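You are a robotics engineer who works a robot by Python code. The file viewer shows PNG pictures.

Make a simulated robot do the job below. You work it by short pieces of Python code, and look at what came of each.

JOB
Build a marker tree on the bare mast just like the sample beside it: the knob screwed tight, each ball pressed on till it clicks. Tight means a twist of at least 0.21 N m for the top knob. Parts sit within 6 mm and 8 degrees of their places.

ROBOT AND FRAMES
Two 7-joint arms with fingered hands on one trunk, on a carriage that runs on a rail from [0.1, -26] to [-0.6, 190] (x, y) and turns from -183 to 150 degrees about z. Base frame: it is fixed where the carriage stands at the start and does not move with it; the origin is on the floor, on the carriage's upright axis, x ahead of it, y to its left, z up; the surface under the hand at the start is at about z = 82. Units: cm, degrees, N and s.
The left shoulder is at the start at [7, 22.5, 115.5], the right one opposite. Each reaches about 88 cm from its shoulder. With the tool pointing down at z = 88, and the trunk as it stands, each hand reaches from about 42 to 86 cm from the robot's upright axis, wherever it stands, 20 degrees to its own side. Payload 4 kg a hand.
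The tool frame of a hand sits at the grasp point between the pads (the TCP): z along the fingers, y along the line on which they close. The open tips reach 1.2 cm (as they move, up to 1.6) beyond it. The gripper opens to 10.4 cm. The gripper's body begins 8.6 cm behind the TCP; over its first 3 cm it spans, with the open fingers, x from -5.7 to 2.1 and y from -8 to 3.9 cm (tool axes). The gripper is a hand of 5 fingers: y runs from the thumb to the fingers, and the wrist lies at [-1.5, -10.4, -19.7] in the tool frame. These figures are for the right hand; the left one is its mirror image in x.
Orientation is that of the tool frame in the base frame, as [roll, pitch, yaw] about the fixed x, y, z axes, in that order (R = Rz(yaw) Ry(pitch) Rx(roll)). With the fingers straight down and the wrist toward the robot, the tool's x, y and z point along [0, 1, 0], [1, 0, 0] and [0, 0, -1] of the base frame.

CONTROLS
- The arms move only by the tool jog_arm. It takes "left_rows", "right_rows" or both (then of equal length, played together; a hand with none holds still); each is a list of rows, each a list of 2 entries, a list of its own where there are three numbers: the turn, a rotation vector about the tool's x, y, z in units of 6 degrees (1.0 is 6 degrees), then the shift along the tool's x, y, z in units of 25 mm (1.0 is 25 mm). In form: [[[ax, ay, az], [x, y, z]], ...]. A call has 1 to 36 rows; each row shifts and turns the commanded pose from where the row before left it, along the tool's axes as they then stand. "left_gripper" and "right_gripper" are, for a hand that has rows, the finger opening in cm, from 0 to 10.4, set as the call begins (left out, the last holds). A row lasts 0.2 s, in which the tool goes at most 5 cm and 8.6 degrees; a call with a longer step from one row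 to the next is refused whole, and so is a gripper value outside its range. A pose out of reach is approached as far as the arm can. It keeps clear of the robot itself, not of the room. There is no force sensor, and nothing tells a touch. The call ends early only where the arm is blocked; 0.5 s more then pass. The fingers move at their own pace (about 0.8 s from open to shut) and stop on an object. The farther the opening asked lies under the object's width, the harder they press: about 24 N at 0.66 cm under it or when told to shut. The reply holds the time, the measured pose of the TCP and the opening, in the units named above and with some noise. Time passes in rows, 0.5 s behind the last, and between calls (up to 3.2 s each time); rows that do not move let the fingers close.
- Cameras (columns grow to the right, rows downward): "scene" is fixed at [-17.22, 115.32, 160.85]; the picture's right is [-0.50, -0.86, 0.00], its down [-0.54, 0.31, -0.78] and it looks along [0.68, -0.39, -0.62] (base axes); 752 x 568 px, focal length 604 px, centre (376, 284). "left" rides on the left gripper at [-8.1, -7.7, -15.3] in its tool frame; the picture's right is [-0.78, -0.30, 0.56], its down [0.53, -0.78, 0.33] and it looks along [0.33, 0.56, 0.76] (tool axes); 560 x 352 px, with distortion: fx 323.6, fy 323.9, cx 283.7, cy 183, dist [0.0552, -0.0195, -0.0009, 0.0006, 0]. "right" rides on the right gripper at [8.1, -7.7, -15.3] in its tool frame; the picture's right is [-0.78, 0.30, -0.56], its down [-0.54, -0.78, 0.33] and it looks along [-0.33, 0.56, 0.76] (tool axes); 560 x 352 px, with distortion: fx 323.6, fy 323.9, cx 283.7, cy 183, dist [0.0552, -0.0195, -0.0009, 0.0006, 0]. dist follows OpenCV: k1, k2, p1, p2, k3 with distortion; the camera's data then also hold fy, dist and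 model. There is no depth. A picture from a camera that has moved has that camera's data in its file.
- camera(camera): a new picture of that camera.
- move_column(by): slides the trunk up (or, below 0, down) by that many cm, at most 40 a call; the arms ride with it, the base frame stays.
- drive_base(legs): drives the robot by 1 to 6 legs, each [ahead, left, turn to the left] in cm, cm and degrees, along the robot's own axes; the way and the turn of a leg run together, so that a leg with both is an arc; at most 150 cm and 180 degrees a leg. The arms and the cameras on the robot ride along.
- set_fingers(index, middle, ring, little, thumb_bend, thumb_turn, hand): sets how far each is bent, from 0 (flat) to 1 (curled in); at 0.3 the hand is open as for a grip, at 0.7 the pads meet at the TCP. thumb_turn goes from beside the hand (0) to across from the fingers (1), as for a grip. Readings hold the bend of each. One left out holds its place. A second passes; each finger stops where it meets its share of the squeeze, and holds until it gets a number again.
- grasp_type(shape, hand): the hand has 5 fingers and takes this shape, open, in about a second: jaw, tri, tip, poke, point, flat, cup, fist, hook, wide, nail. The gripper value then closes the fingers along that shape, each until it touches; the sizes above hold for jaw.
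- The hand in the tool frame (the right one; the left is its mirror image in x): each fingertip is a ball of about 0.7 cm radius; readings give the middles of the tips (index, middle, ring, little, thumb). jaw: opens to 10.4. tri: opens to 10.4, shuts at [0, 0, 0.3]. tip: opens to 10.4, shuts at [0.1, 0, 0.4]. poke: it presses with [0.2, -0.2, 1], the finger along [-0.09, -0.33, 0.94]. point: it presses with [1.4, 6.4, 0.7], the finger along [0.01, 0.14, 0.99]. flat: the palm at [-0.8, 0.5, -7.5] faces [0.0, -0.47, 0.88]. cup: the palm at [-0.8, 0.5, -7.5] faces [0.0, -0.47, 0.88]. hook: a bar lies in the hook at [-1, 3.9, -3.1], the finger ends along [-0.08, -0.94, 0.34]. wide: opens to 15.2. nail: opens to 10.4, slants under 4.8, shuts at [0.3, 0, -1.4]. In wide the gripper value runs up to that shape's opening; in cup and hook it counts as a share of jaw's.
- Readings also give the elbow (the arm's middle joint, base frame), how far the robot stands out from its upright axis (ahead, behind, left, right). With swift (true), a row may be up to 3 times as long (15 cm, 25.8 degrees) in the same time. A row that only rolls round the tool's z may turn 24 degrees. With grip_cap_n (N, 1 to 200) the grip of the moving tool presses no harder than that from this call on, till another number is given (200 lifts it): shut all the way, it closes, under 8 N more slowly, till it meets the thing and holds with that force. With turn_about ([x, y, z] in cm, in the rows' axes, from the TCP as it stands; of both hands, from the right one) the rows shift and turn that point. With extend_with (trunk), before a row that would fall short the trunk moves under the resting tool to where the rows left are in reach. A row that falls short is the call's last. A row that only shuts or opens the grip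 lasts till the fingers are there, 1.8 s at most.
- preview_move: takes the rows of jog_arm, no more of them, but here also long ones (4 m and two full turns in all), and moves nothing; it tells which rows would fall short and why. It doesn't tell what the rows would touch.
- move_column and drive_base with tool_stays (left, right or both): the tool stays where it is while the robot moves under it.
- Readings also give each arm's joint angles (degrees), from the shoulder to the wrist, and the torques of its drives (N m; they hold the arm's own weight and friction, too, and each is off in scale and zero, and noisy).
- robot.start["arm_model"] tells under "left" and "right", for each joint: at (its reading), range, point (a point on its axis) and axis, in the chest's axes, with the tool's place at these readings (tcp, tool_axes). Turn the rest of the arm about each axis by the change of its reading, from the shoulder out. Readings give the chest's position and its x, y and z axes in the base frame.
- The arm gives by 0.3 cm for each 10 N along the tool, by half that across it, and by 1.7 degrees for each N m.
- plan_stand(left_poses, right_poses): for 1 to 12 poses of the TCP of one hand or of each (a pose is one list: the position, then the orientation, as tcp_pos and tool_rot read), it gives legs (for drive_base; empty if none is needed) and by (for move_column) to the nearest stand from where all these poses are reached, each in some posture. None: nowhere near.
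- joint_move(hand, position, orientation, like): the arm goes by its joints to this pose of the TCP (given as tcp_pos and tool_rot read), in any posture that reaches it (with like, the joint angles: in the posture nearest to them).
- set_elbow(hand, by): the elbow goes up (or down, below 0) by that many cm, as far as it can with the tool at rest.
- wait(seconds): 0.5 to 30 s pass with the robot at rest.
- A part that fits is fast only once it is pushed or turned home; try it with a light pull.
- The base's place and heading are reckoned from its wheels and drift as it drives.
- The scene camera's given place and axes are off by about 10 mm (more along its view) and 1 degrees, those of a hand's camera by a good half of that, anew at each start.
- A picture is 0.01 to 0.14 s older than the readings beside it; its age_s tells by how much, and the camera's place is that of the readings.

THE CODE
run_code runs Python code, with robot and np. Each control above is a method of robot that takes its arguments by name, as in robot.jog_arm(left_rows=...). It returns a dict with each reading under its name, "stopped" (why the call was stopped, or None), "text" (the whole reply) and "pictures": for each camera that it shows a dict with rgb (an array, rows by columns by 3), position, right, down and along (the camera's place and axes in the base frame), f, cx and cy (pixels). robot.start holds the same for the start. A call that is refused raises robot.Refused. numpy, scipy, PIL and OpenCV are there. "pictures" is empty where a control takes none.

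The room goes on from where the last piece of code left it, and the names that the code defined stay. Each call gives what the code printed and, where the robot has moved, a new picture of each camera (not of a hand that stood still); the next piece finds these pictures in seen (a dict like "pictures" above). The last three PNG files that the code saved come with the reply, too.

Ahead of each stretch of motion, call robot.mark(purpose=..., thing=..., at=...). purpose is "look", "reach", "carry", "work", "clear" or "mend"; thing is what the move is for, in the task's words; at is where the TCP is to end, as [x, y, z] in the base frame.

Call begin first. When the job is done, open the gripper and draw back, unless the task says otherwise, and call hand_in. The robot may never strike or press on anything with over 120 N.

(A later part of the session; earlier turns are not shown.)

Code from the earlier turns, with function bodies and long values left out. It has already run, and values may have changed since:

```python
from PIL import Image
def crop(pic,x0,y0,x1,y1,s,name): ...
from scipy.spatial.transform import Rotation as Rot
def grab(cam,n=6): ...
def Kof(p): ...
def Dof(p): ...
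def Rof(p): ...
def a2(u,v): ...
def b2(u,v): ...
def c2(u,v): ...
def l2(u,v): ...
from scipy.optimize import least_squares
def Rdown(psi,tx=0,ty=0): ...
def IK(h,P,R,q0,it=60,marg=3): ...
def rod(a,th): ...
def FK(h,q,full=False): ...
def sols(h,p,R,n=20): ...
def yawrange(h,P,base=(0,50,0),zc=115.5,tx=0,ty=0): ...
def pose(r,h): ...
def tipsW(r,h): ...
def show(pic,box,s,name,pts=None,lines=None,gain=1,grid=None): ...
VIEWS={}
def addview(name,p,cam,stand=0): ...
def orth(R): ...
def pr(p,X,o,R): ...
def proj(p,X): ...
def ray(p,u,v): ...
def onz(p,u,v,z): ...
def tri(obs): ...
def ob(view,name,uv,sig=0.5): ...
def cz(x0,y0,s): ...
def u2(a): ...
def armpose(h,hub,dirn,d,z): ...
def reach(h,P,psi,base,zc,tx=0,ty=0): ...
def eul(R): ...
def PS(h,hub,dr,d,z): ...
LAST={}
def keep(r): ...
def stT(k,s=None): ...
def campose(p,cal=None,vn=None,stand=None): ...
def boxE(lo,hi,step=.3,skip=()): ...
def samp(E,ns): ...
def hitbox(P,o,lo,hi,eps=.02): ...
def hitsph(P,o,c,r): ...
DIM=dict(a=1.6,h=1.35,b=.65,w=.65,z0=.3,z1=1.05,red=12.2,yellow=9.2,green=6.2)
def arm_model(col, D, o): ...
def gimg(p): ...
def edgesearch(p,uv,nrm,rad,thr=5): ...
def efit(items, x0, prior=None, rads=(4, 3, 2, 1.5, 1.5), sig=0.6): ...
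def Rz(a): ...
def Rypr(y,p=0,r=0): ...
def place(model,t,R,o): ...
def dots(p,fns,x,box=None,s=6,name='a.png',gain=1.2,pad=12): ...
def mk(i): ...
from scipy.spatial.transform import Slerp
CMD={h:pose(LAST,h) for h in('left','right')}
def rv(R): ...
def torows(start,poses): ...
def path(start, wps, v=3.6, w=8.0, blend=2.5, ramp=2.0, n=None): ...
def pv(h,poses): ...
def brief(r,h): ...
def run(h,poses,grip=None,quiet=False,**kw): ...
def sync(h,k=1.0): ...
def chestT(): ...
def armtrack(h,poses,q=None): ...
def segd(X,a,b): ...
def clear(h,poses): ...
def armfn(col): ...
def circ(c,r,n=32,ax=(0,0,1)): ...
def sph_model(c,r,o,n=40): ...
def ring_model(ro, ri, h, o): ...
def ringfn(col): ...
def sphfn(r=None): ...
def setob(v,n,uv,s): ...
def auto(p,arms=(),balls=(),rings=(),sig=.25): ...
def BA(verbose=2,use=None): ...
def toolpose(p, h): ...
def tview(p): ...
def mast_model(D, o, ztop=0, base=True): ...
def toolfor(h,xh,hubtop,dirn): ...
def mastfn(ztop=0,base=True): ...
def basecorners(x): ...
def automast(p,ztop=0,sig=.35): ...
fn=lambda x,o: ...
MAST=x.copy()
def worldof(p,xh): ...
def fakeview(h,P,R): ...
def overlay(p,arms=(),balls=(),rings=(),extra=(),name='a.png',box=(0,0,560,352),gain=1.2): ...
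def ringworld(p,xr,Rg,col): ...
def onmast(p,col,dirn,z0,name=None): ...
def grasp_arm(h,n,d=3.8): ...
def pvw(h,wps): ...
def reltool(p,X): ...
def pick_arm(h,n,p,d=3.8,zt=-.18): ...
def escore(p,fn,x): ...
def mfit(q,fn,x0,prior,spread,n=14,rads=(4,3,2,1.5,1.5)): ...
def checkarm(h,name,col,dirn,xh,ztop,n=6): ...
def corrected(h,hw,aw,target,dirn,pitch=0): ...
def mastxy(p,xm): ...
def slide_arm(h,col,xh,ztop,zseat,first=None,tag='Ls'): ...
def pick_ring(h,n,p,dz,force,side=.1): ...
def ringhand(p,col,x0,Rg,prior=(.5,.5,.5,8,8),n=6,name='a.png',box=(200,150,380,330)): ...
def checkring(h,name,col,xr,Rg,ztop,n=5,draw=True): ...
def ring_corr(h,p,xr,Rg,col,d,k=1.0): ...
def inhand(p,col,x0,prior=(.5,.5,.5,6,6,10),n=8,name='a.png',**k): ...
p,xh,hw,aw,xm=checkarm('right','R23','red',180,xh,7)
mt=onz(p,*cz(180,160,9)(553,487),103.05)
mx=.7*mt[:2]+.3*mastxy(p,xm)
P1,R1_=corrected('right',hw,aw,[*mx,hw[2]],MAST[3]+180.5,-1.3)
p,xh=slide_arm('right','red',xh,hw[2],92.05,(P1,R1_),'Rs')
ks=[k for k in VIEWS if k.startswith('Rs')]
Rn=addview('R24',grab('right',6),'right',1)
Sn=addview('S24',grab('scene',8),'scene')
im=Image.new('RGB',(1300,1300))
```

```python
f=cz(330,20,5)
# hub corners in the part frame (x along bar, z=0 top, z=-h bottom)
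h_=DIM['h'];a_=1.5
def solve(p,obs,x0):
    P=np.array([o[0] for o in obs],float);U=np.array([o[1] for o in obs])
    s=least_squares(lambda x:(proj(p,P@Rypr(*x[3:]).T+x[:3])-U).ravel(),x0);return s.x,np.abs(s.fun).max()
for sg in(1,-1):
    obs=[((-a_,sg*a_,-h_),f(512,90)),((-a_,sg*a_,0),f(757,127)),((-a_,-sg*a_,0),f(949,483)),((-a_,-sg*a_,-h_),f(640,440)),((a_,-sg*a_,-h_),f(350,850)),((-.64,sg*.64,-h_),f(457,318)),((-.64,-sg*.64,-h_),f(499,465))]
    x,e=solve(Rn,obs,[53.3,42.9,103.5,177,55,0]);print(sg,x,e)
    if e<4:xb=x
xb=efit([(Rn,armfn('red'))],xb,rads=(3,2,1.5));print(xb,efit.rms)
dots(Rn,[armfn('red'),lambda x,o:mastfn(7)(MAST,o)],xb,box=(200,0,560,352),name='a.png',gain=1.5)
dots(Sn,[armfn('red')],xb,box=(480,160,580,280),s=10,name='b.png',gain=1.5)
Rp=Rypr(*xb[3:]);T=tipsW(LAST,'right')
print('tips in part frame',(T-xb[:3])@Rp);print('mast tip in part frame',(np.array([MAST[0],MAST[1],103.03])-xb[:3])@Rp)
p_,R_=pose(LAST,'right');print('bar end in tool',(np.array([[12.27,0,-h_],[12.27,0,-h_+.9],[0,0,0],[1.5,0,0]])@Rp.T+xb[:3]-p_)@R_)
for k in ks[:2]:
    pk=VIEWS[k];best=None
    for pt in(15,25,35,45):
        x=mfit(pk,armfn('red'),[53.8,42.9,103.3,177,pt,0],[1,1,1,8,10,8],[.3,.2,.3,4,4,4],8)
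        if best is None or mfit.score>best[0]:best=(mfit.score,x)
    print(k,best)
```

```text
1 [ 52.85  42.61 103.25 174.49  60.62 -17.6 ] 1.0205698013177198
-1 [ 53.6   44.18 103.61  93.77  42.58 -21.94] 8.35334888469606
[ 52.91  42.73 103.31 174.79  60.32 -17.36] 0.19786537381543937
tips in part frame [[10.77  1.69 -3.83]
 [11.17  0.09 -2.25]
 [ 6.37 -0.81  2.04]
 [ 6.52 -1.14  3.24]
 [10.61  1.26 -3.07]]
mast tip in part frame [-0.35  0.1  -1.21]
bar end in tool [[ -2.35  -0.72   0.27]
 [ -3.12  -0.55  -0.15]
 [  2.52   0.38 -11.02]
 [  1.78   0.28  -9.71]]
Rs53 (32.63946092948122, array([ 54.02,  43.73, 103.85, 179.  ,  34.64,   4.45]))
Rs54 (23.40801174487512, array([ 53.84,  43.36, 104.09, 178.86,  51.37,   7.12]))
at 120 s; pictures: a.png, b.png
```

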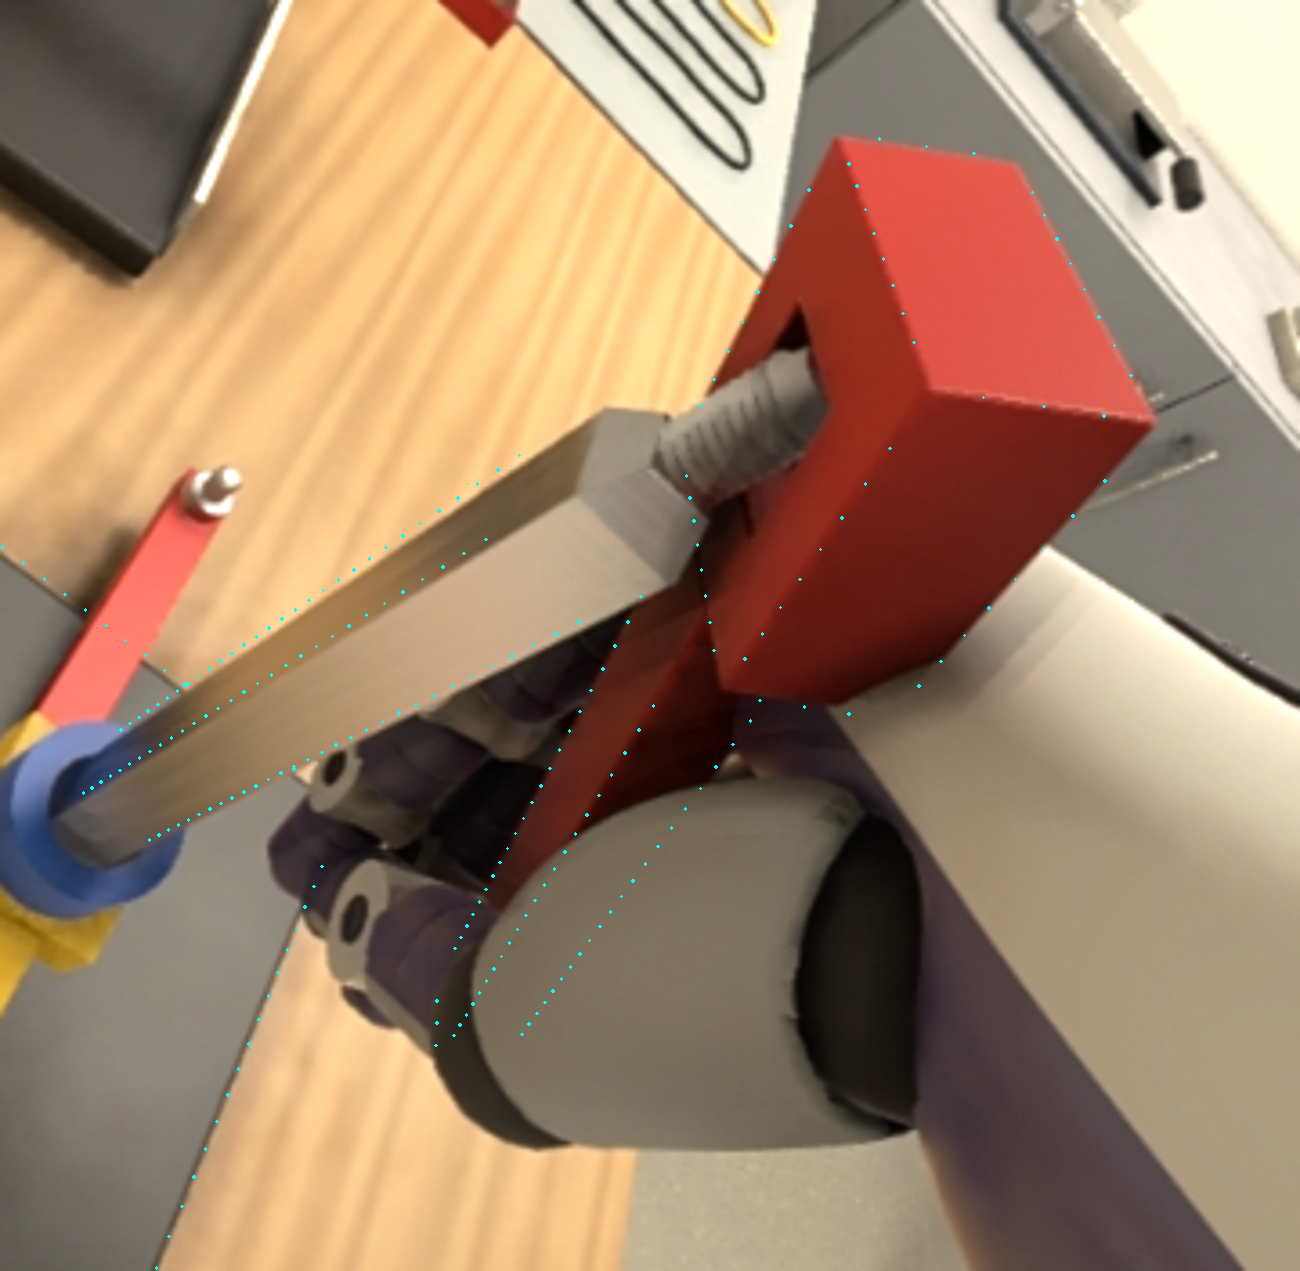

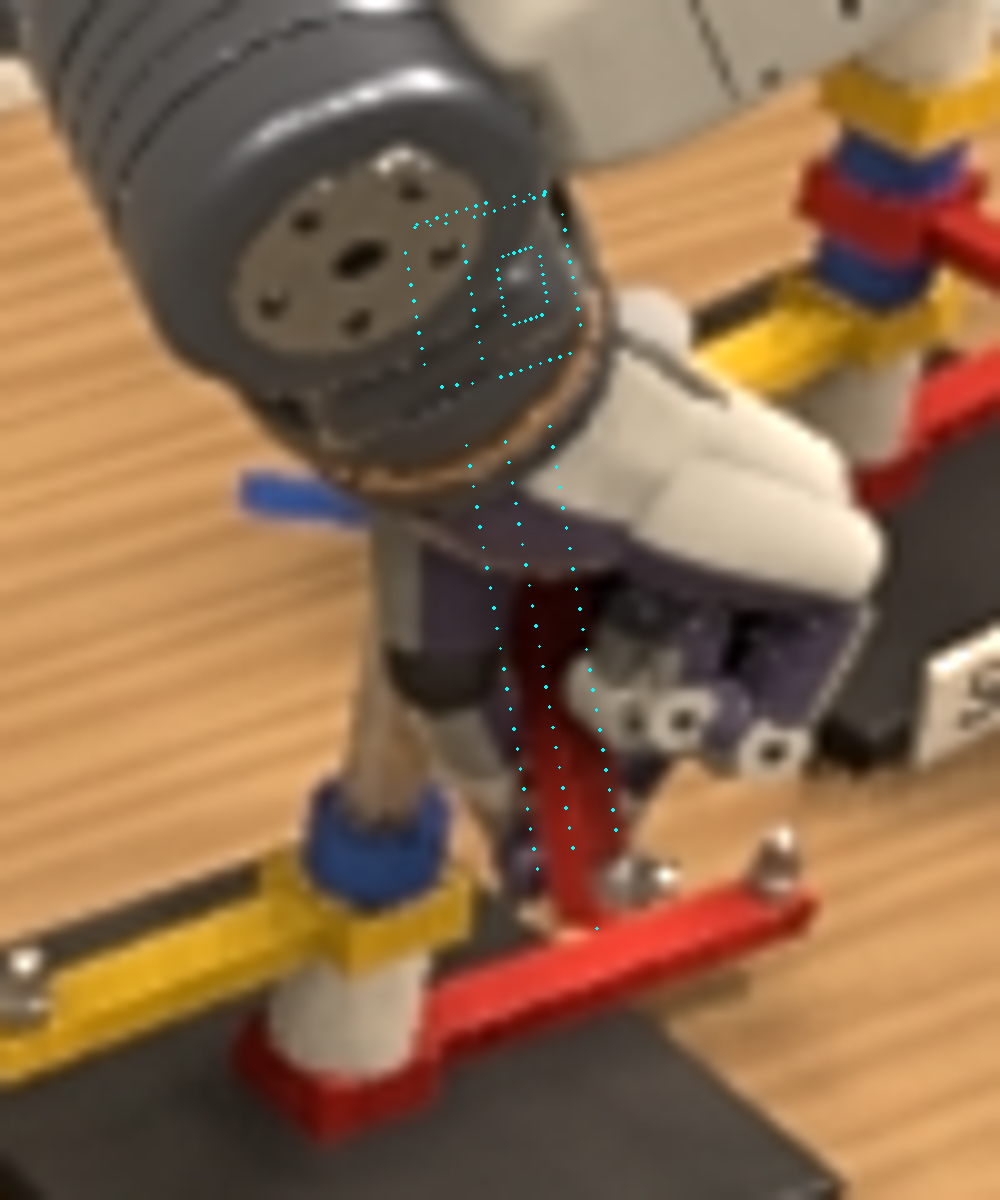

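```python
robot.mark(purpose='mend',thing='second red arm',at=[44,43.3,101])
p0,Rc=CMD['right'];piv=np.array([MAST[0]-.1,MAST[1],102.6]);axr=u2(87.4)
def swing(p0,Rc,piv,ax,th,n):
    out=[]
    for s in np.linspace(0,1,n+1)[1:]:
        e=s*s*(3-2*s)*.5+s*.5;D=Rot.from_rotvec(ax*np.radians(th*e)).as_matrix();out.append((piv+D@(p0-piv),D@Rc))
    return out
pl=swing(p0,Rc,piv,axr,27,13);pv('right',pl);clear('right',pl)
txt=robot.preview_move(right_rows=torows(CMD['right'],pl))['text']
if 'every row' in txt:
    r=run('right',pl)
    Rn=addview('R25',grab('right',5),'right',1);Sn=addview('S25',grab('scene',6),'scene')
    show(Rn,(200,0,560,352),3.5,'a.png',gain=1.5);show(Sn,(470,140,600,280),8,'b.png',gain=1.5)
```

```text
13 every row is in reach
right fingertips at the last pose, as now bent (base frame): [[46.6, 42.5, 94.1], [45.3, 43.7, 95.5], [47.0, 43.3, 101.8], [46.1, 43.4, 102.8], [46.3, 42.8, 94.9]]
arm axis clearance {'mast': np.float64(14.3), 's_top': np.float64(35.0), 's_gL': np.float64(33.4)} allok True q end [ 113.   25. -127.   94.  110. -107.  135.] elbow [ 36.06  30.16 126.83]
right t 123.2 stopped None pos [46.21 43.09 94.75] err [ 0.14 -0.03 -0.1 ] roterr [ 0.21 -0.49 -0.13] open 0.01
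  tips [[0.97, 0.54, 0.41], [-1.02, -0.59, -0.13], [-2.47, -0.46, -6.56], [-3.85, -0.49, -7.1], [0.17, 0.29, -0.09]] bend [0.69, 0.74, 1.0, 1.0, 0.75, 1.0]
  q [113.5, 25.8, -127.3, 94.2, 109.4, -107.1, 135.3] tq [15.13, -1.98, 5.68, -2.03, -0.02, -0.74, -0.15] elbow [36.11, 29.98, 126.81] chest [-0.29, 65.71, 115.4]
at 123 s; pictures: scene, right, a.png, b.png
```

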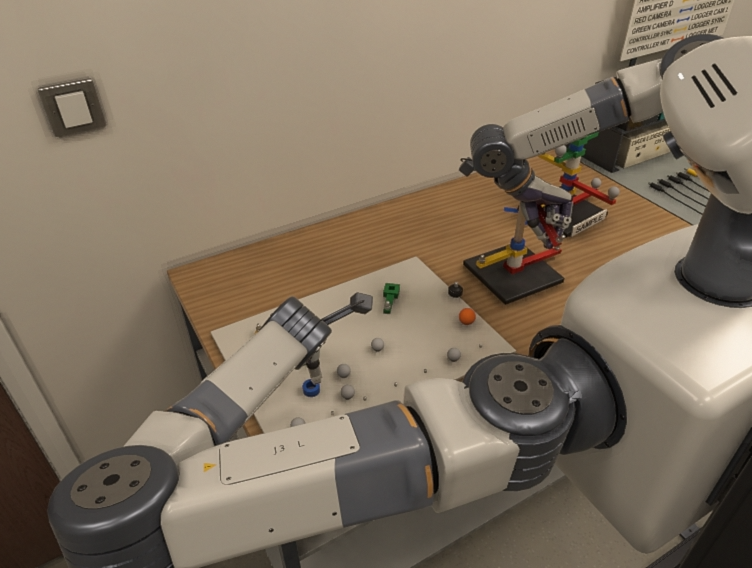

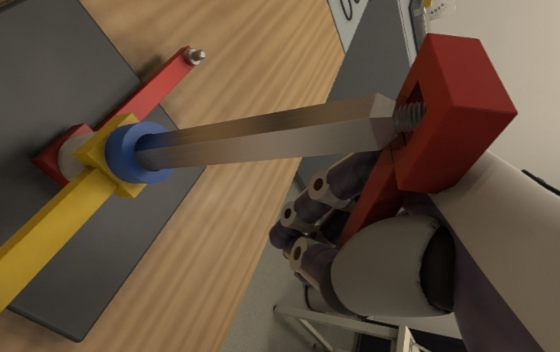

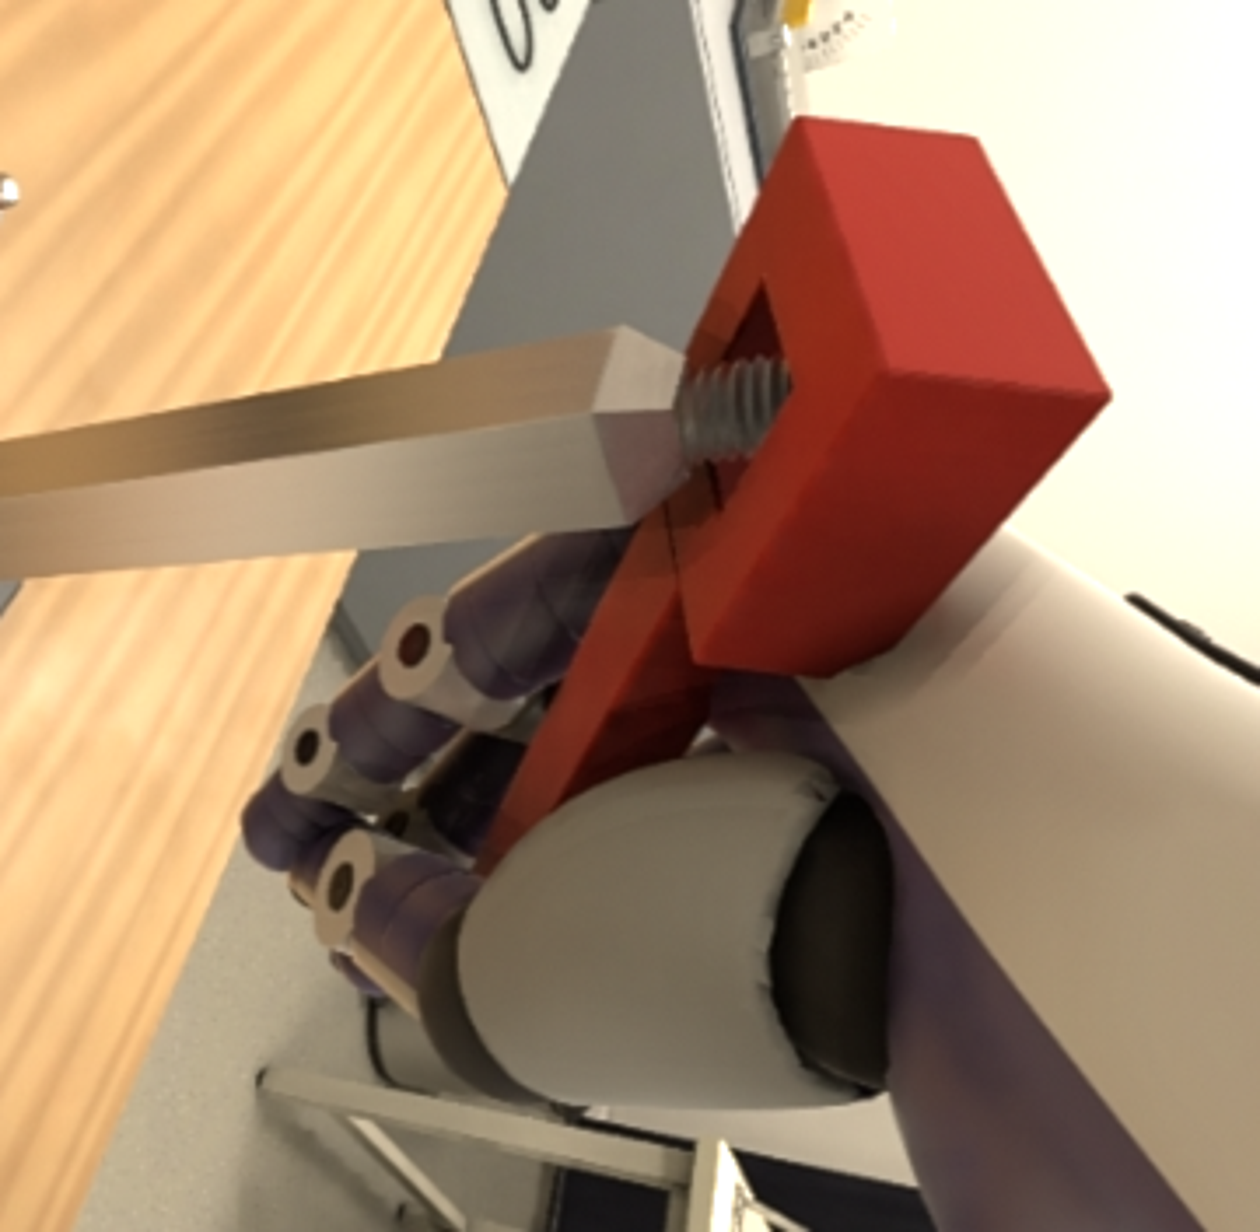

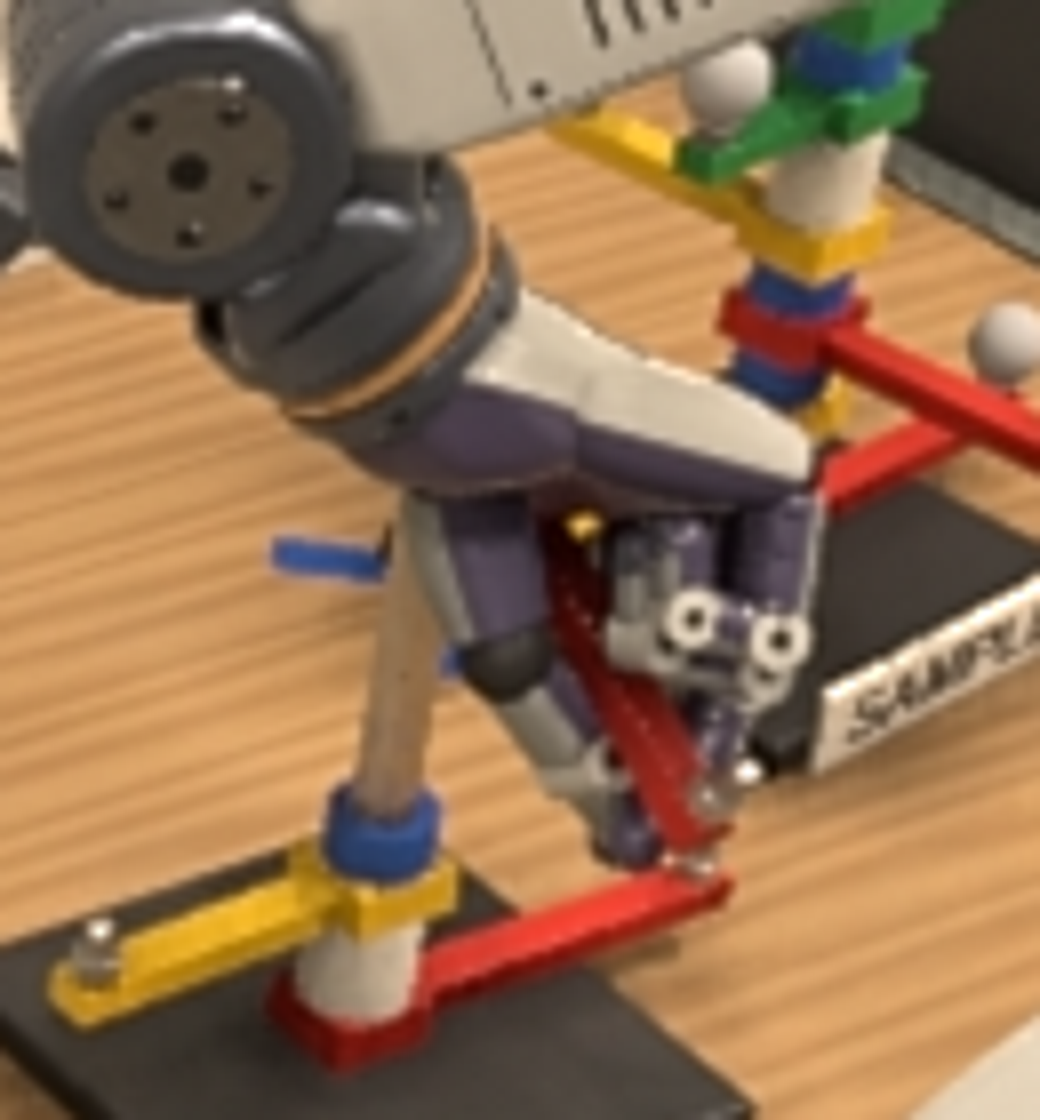

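```python
xb2=mfit(Rn,armfn('red'),[53.4,42.7,103.6,176,33,-12],[1,1,1,8,10,8],[.2,.2,.2,3,3,4],14);print(xb2,mfit.score)
p0,Rc=CMD['right'];mid=np.array(LAST['right_fingertips'][1])
m0=p0+Rc@mid;c0=np.array([MAST[0],MAST[1],102.3])
Rend=Rdown(-92.6,0,-10);Pend=np.array([MAST[0],MAST[1],100.0])+9.9*u2(177.4);m1=Pend+Rend@mid;c1=np.array([MAST[0],MAST[1],101.5])
def sph(v): return np.array([np.linalg.norm(v),np.arctan2(v[1],-v[0]),np.arcsin(v[2]/np.linalg.norm(v))])
a0,a1=sph(m0-c0),sph(m1-c1);print(a0,a1)
sl=Slerp([0,1],Rot.from_matrix([Rc,Rend]));pl=[]
for s in np.linspace(0,1,17)[1:]:
    e=s*s*(3-2*s)*.5+s*.5;a=a0+(a1-a0)*e;m=c0+(c1-c0)*e+a[0]*np.array([-np.cos(a[2])*np.cos(a[1]),np.cos(a[2])*np.sin(a[1]),np.sin(a[2])]);R_=sl(e).as_matrix();pl.append((m-R_@mid,R_))
txt=robot.preview_move(right_rows=torows(CMD['right'],pl))['text'];print(txt);clear('right',pl)
if 'every row' in txt:
    r=run('right',pl)
    Rn=addview('R26',grab('right',5),'right',1);Sn=addview('S26',grab('scene',6),'scene')
    show(Rn,(60,60,420,352),3.5,'a.png',gain=1.5);show(Sn,(470,140,600,280),8,'b.png',gain=1.5)
```

```text
[ 53.24  42.51 103.44 169.87  34.76 -13.36] 24.083867111009347
[11.27  0.09 -0.65] [10.96  0.1  -0.11]
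every row is in reach
right fingertips at the last pose, as now bent (base frame): [[45.2, 42.6, 99.4], [43.4, 43.9, 100.2], [43.0, 43.7, 106.9], [41.8, 43.9, 107.6], [44.5, 43.0, 100.0]]
arm axis clearance {'mast': np.float64(14.6), 's_top': np.float64(35.2), 's_gL': np.float64(33.6)} allok True q end [ 124.   30. -125.  109.  108. -104.  154.] elbow [ 32.33  27.57 131.54]
right t 126.9 stopped None pos [ 44.29  43.28 100.02] err [ 0.05 -0.06  0.02] roterr [ 0.12  0.5  -0.02] open 0.01
  tips [[1.14, 0.4, 0.36], [-0.9, -0.63, -0.09], [-2.47, -0.46, -6.56], [-3.66, -0.5, -7.12], [0.27, 0.37, 0.03]] bend [0.7, 0.74, 1.0, 1.0, 0.74, 1.0]
  q [124.4, 30.2, -126.0, 109.2, 108.3, -104.2, 154.1] tq [13.58, -2.57, 6.07, -2.53, -0.12, -0.67, -0.07] elbow [32.51, 27.65, 131.66] chest [-0.15, 65.76, 115.57]
at 127 s; pictures: scene, right, a.png, b.png
```

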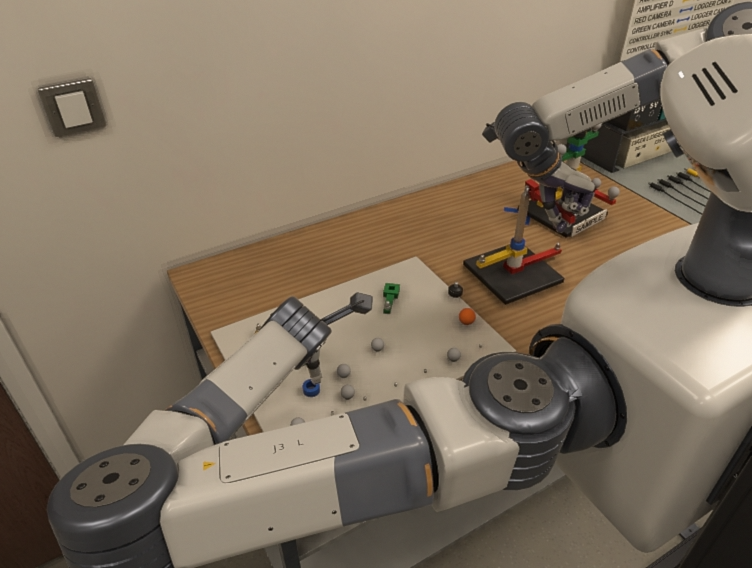

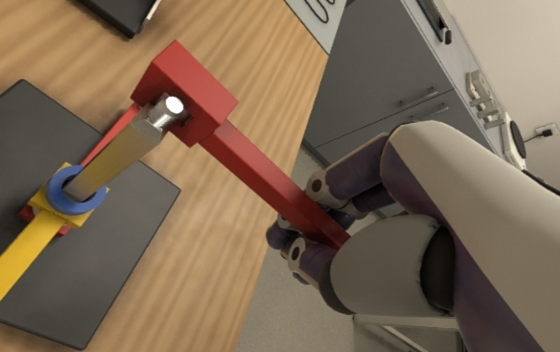

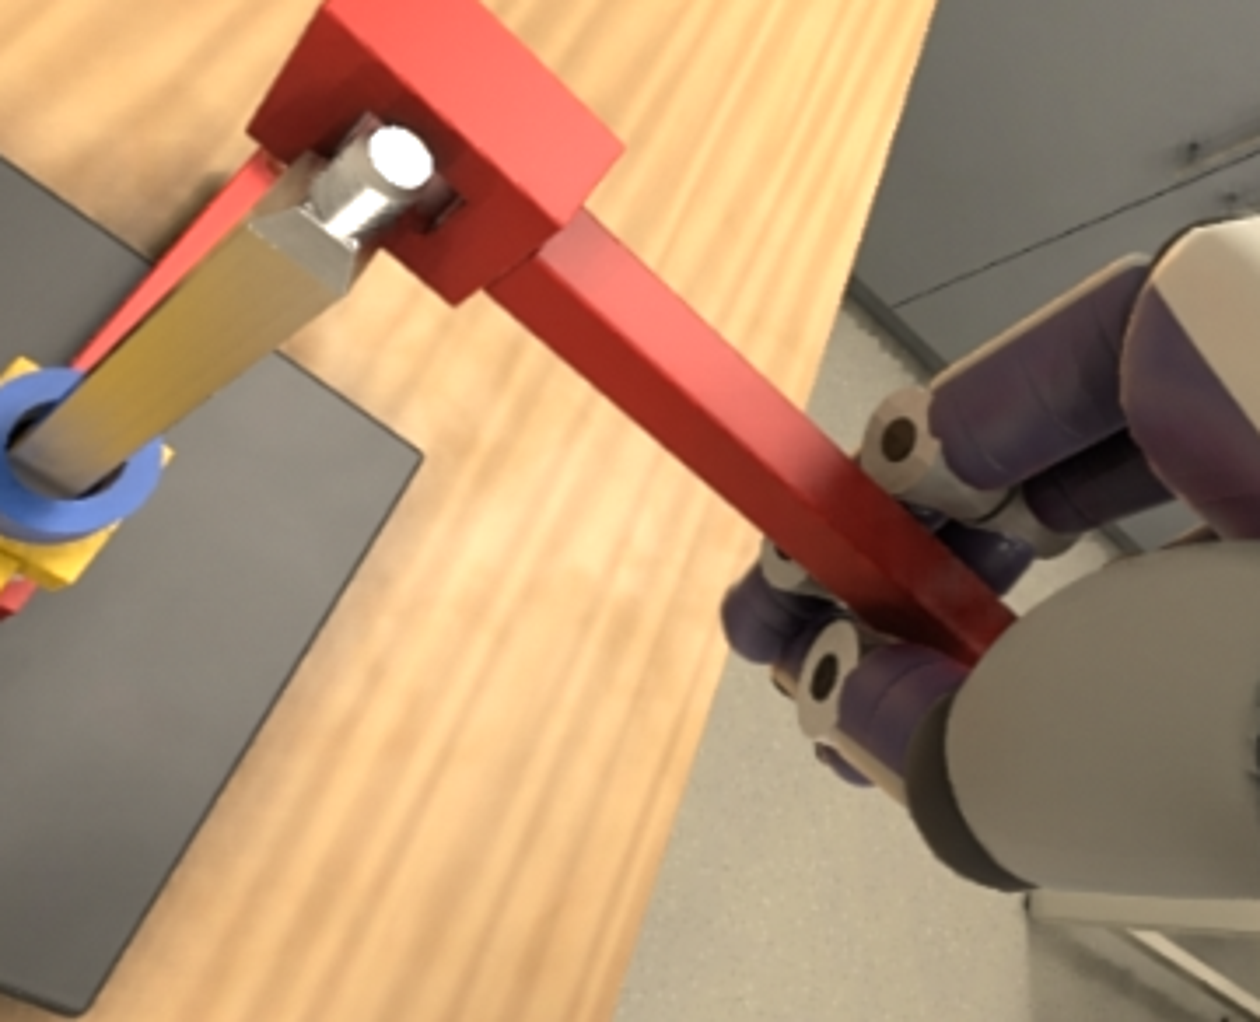

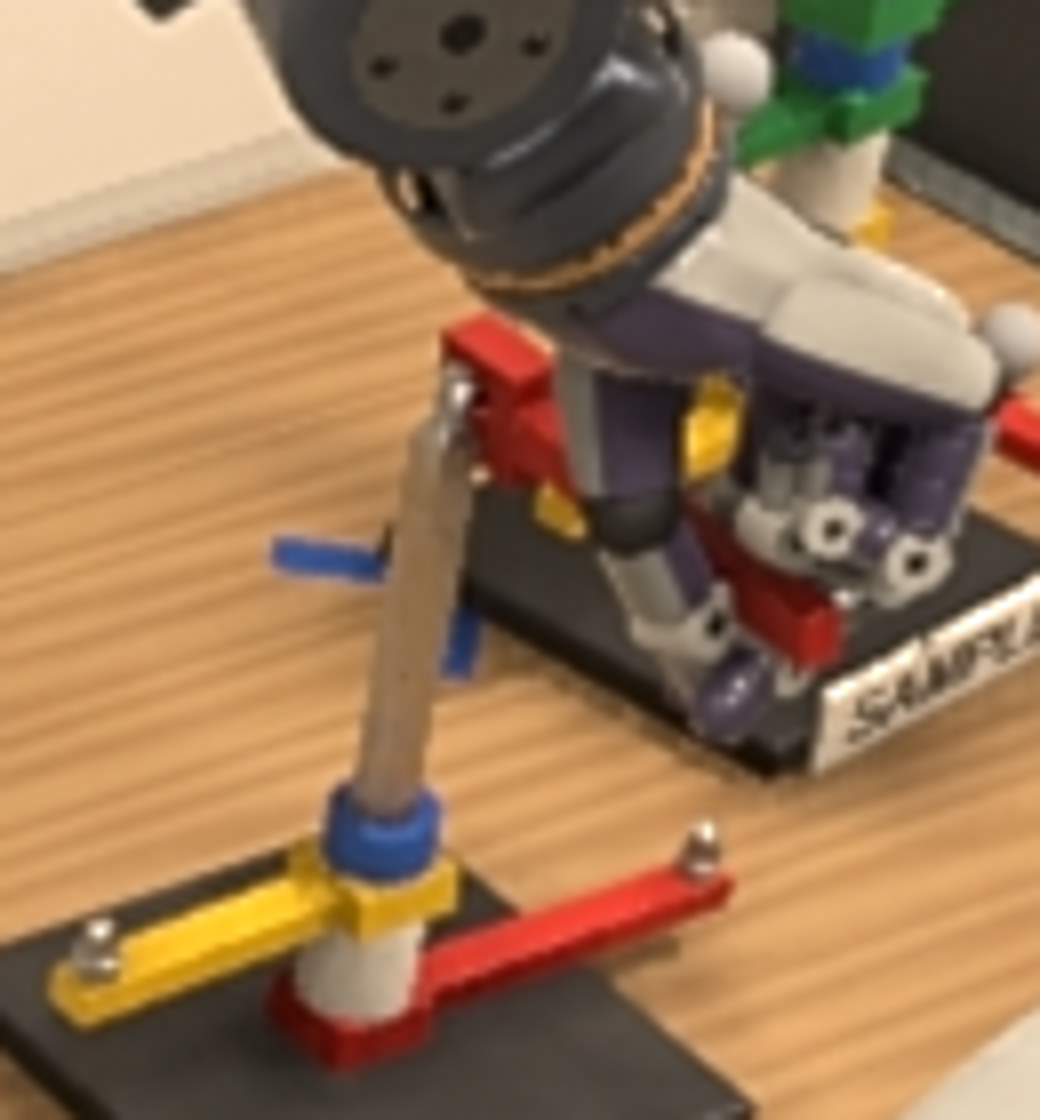

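```python
f=cz(60,60,3.5)
show(Rn,(110,20,280,180),7,'a.png',gain=1.4)
best=None
for sg in(1,-1):
    obs=[((-a_,sg*a_,-h_),f(247,131)),((a_,sg*a_,-h_),f(453,307)),((a_,-sg*a_,-h_),f(565,228)),((a_,-sg*a_,0),f(624,148)),((-a_,-sg*a_,0),(176,40)),((-a_,-sg*a_,-h_),(157,55))]
    x,e=solve(Rn,obs,[54,41.5,102.7,177,5,-75]);print(sg,x,e)
    if best is None or e<best[0]:best=(e,x)
xb=mfit(Rn,armfn('red'),best[1],[1,1,1,8,10,8],[.1,.1,.1,2,2,3],10);print(xb,mfit.score,efit.rms)
xb_=efit([(Rn,armfn('red')),(Sn,armfn('red'))],xb,rads=(2,1.5));print(xb_)
dots(Rn,[armfn('red'),lambda x,o:mastfn(7)(MAST,o)],xb,box=(60,20,420,300),name='b.png',gain=1.5)
dots(Sn,[armfn('red')],xb,box=(500,160,600,250),s=12,name='c.png',gain=1.5)
Rp=Rypr(*xb[3:]);T=tipsW(LAST,'right')
print('tips in part frame',(T-xb[:3])@Rp);print('mast tip, shoulder in part frame',(np.array([[MAST[0],MAST[1],103.03],[MAST[0],MAST[1],101.6],[MAST[0],MAST[1],101.0]])-xb[:3])@Rp)
p_,R_=pose(LAST,'right');print('in tool: end bottom, stud top, hub',(np.array([[12.27,0,-h_],[11.5,0,-h_+2.3],[0,0,0]])@Rp.T+xb[:3]-p_)@R_);print(Rp)
```

```text
1 [ 53.78  40.88 101.85 171.25  -3.22 -87.02] 2.470584641586953
-1 [ 53.89  41.6  103.02 174.11   0.36 -17.14] 8.586879809537052
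[ 53.84  41.14 102.18 172.97  -4.04 -83.43] 61.46335126441278 0.1812445032198067
[ 53.84  41.13 102.17 172.91  -4.08 -83.52]
tips in part frame [[ 8.45  3.23 -1.02]
 [10.5   2.46 -1.81]
 [11.32 -4.08 -0.85]
 [12.44 -4.76 -0.73]
 [ 9.28  2.81 -0.94]]
mast tip, shoulder in part frame [[-0.01 -1.05 -1.66]
 [-0.11  0.36 -1.83]
 [-0.16  0.96 -1.9 ]]
in tool: end bottom, stud top, hub [[-2.95 -0.56 -2.37]
 [-2.39  1.78 -2.69]
 [ 9.09  1.7  -3.88]]
[[-0.99 -0.08 -0.11]
 [ 0.12 -0.11 -0.99]
 [ 0.07 -0.99  0.11]]
at 127 s; pictures: a.png, b.png, c.png
```

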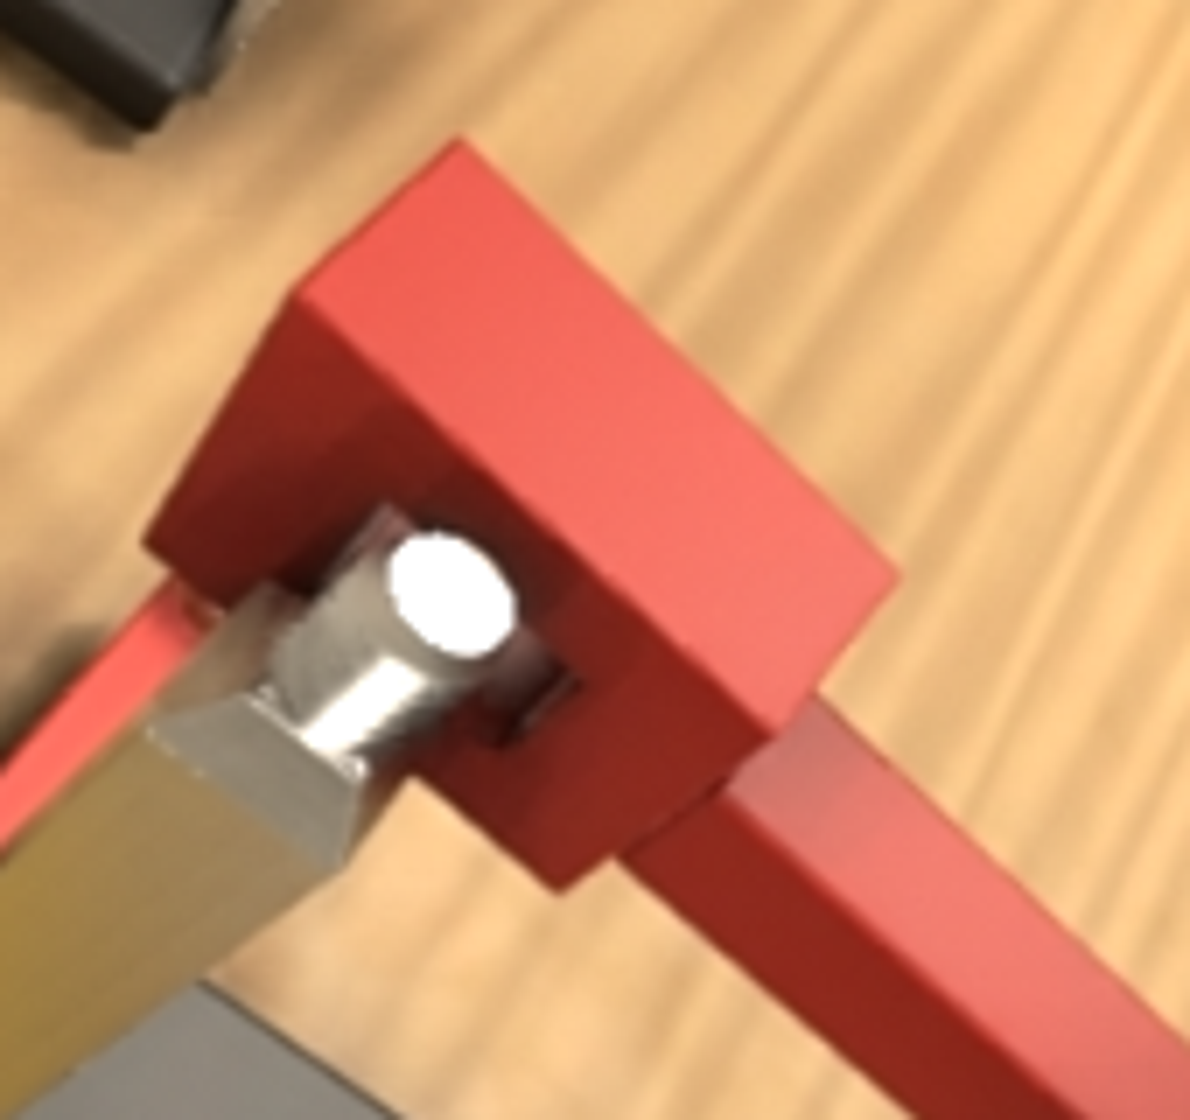

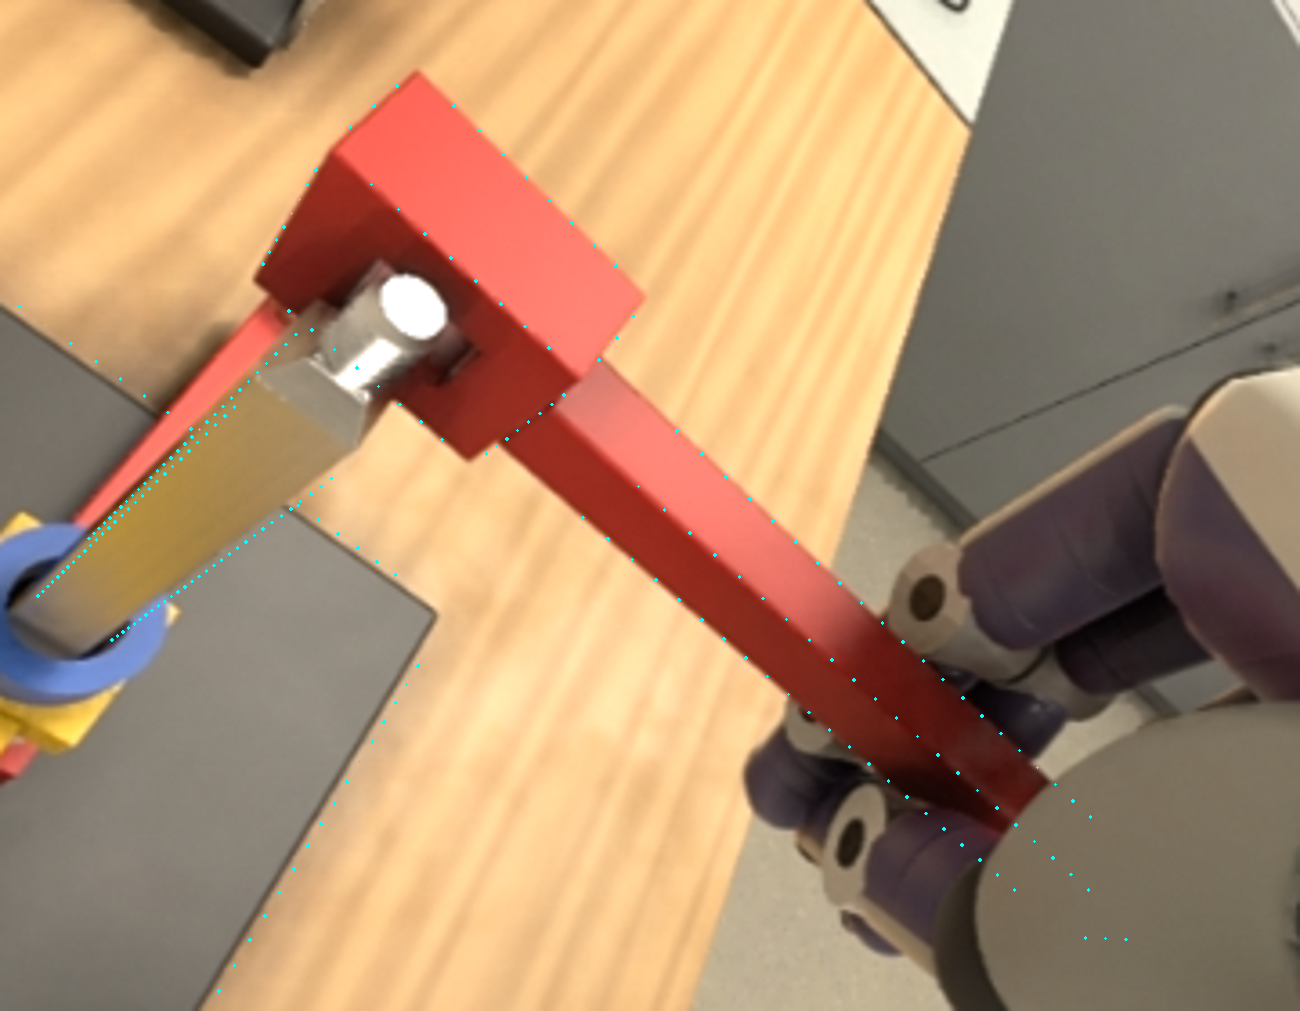

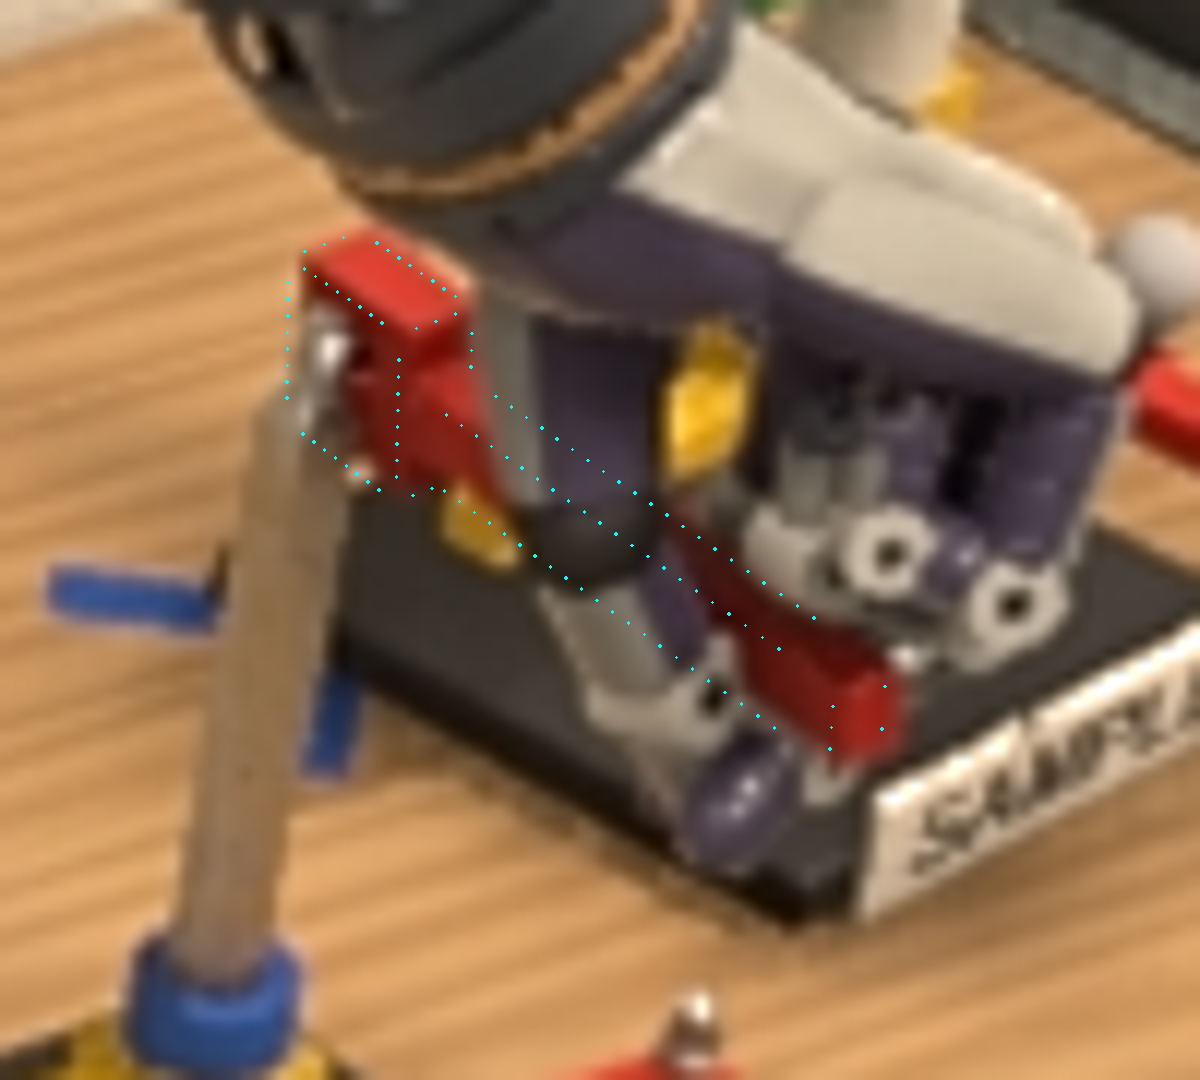

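```python
robot.mark(purpose='mend',thing='second red arm',at=[42,41,85])
p0,Rc=CMD['right'];ful=np.array([.5,0,-2.]);F_=p0+Rc@ful
R1_=Rdown(-94,0,-2);P1=F_+[0,-.3,0]-R1_@ful
R2_=Rdown(-94,0,-2);P2=P1+[-2.2,-.8,-.5]
pl=path(CMD['right'],[(P1,R1_,.2),(P2,R2_,.15)]);pv('right',pl)
# the set-down further on
Rset=Rdown(-5,-38,-16);Pset=np.array([42.5,41,84.2])
pvw('right',[(P2,R2_),((41,41,97),Rdown(-60,-5,-4)),((42,41,88),Rdown(-5,-15,-12)),(Pset,Rset)])
r=run('right',pl)
Rn=addview('R27',grab('right',5),'right',1);Sn=addview('S27',grab('scene',6),'scene')
show(Sn,(480,140,610,280),8,'b.png',gain=1.5)
```

```text
12 every row is in reach
right fingertips at the last pose, as now bent (base frame): [[43.6, 41.7, 98.9], [41.6, 42.9, 99.5], [40.2, 42.7, 106.1], [39.0, 42.9, 106.6], [42.6, 41.9, 99.4]]
right hand would fall short: row 3, 4 (row 3: joint 4 at its end (1 is at the shoulder); short by 3.8 cm and 24.0 degrees; another posture of the arm reaches the last pose; with extend_with the robot looks for a place from which the rows are in reach)
right fingertips at the last pose, as now bent (base frame): [[43.2, 42.0, 83.8], [41.8, 40.0, 84.1], [38.1, 40.3, 89.6], [37.6, 39.2, 90.3], [42.8, 41.1, 84.3]]
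right t 129.6 stopped None pos [42.42 42.24 99.42] err [0.11 0.   0.02] roterr [0.11 0.19 0.3 ] open 0.01
  tips [[0.91, 0.19, 0.31], [-0.99, -0.76, -0.17], [-2.47, -0.46, -6.56], [-3.66, -0.5, -7.12], [0.16, 0.58, -0.18]] bend [0.71, 0.75, 1.0, 1.0, 0.75, 1.0]
  q [127.0, 34.0, -126.8, 119.1, 103.7, -101.0, 164.5] tq [12.12, -2.12, 5.58, -2.19, -0.3, -0.65, -0.07] elbow [30.85, 25.49, 132.33] chest [-0.15, 65.76, 115.57]
at 130 s; pictures: scene, right, b.png
```

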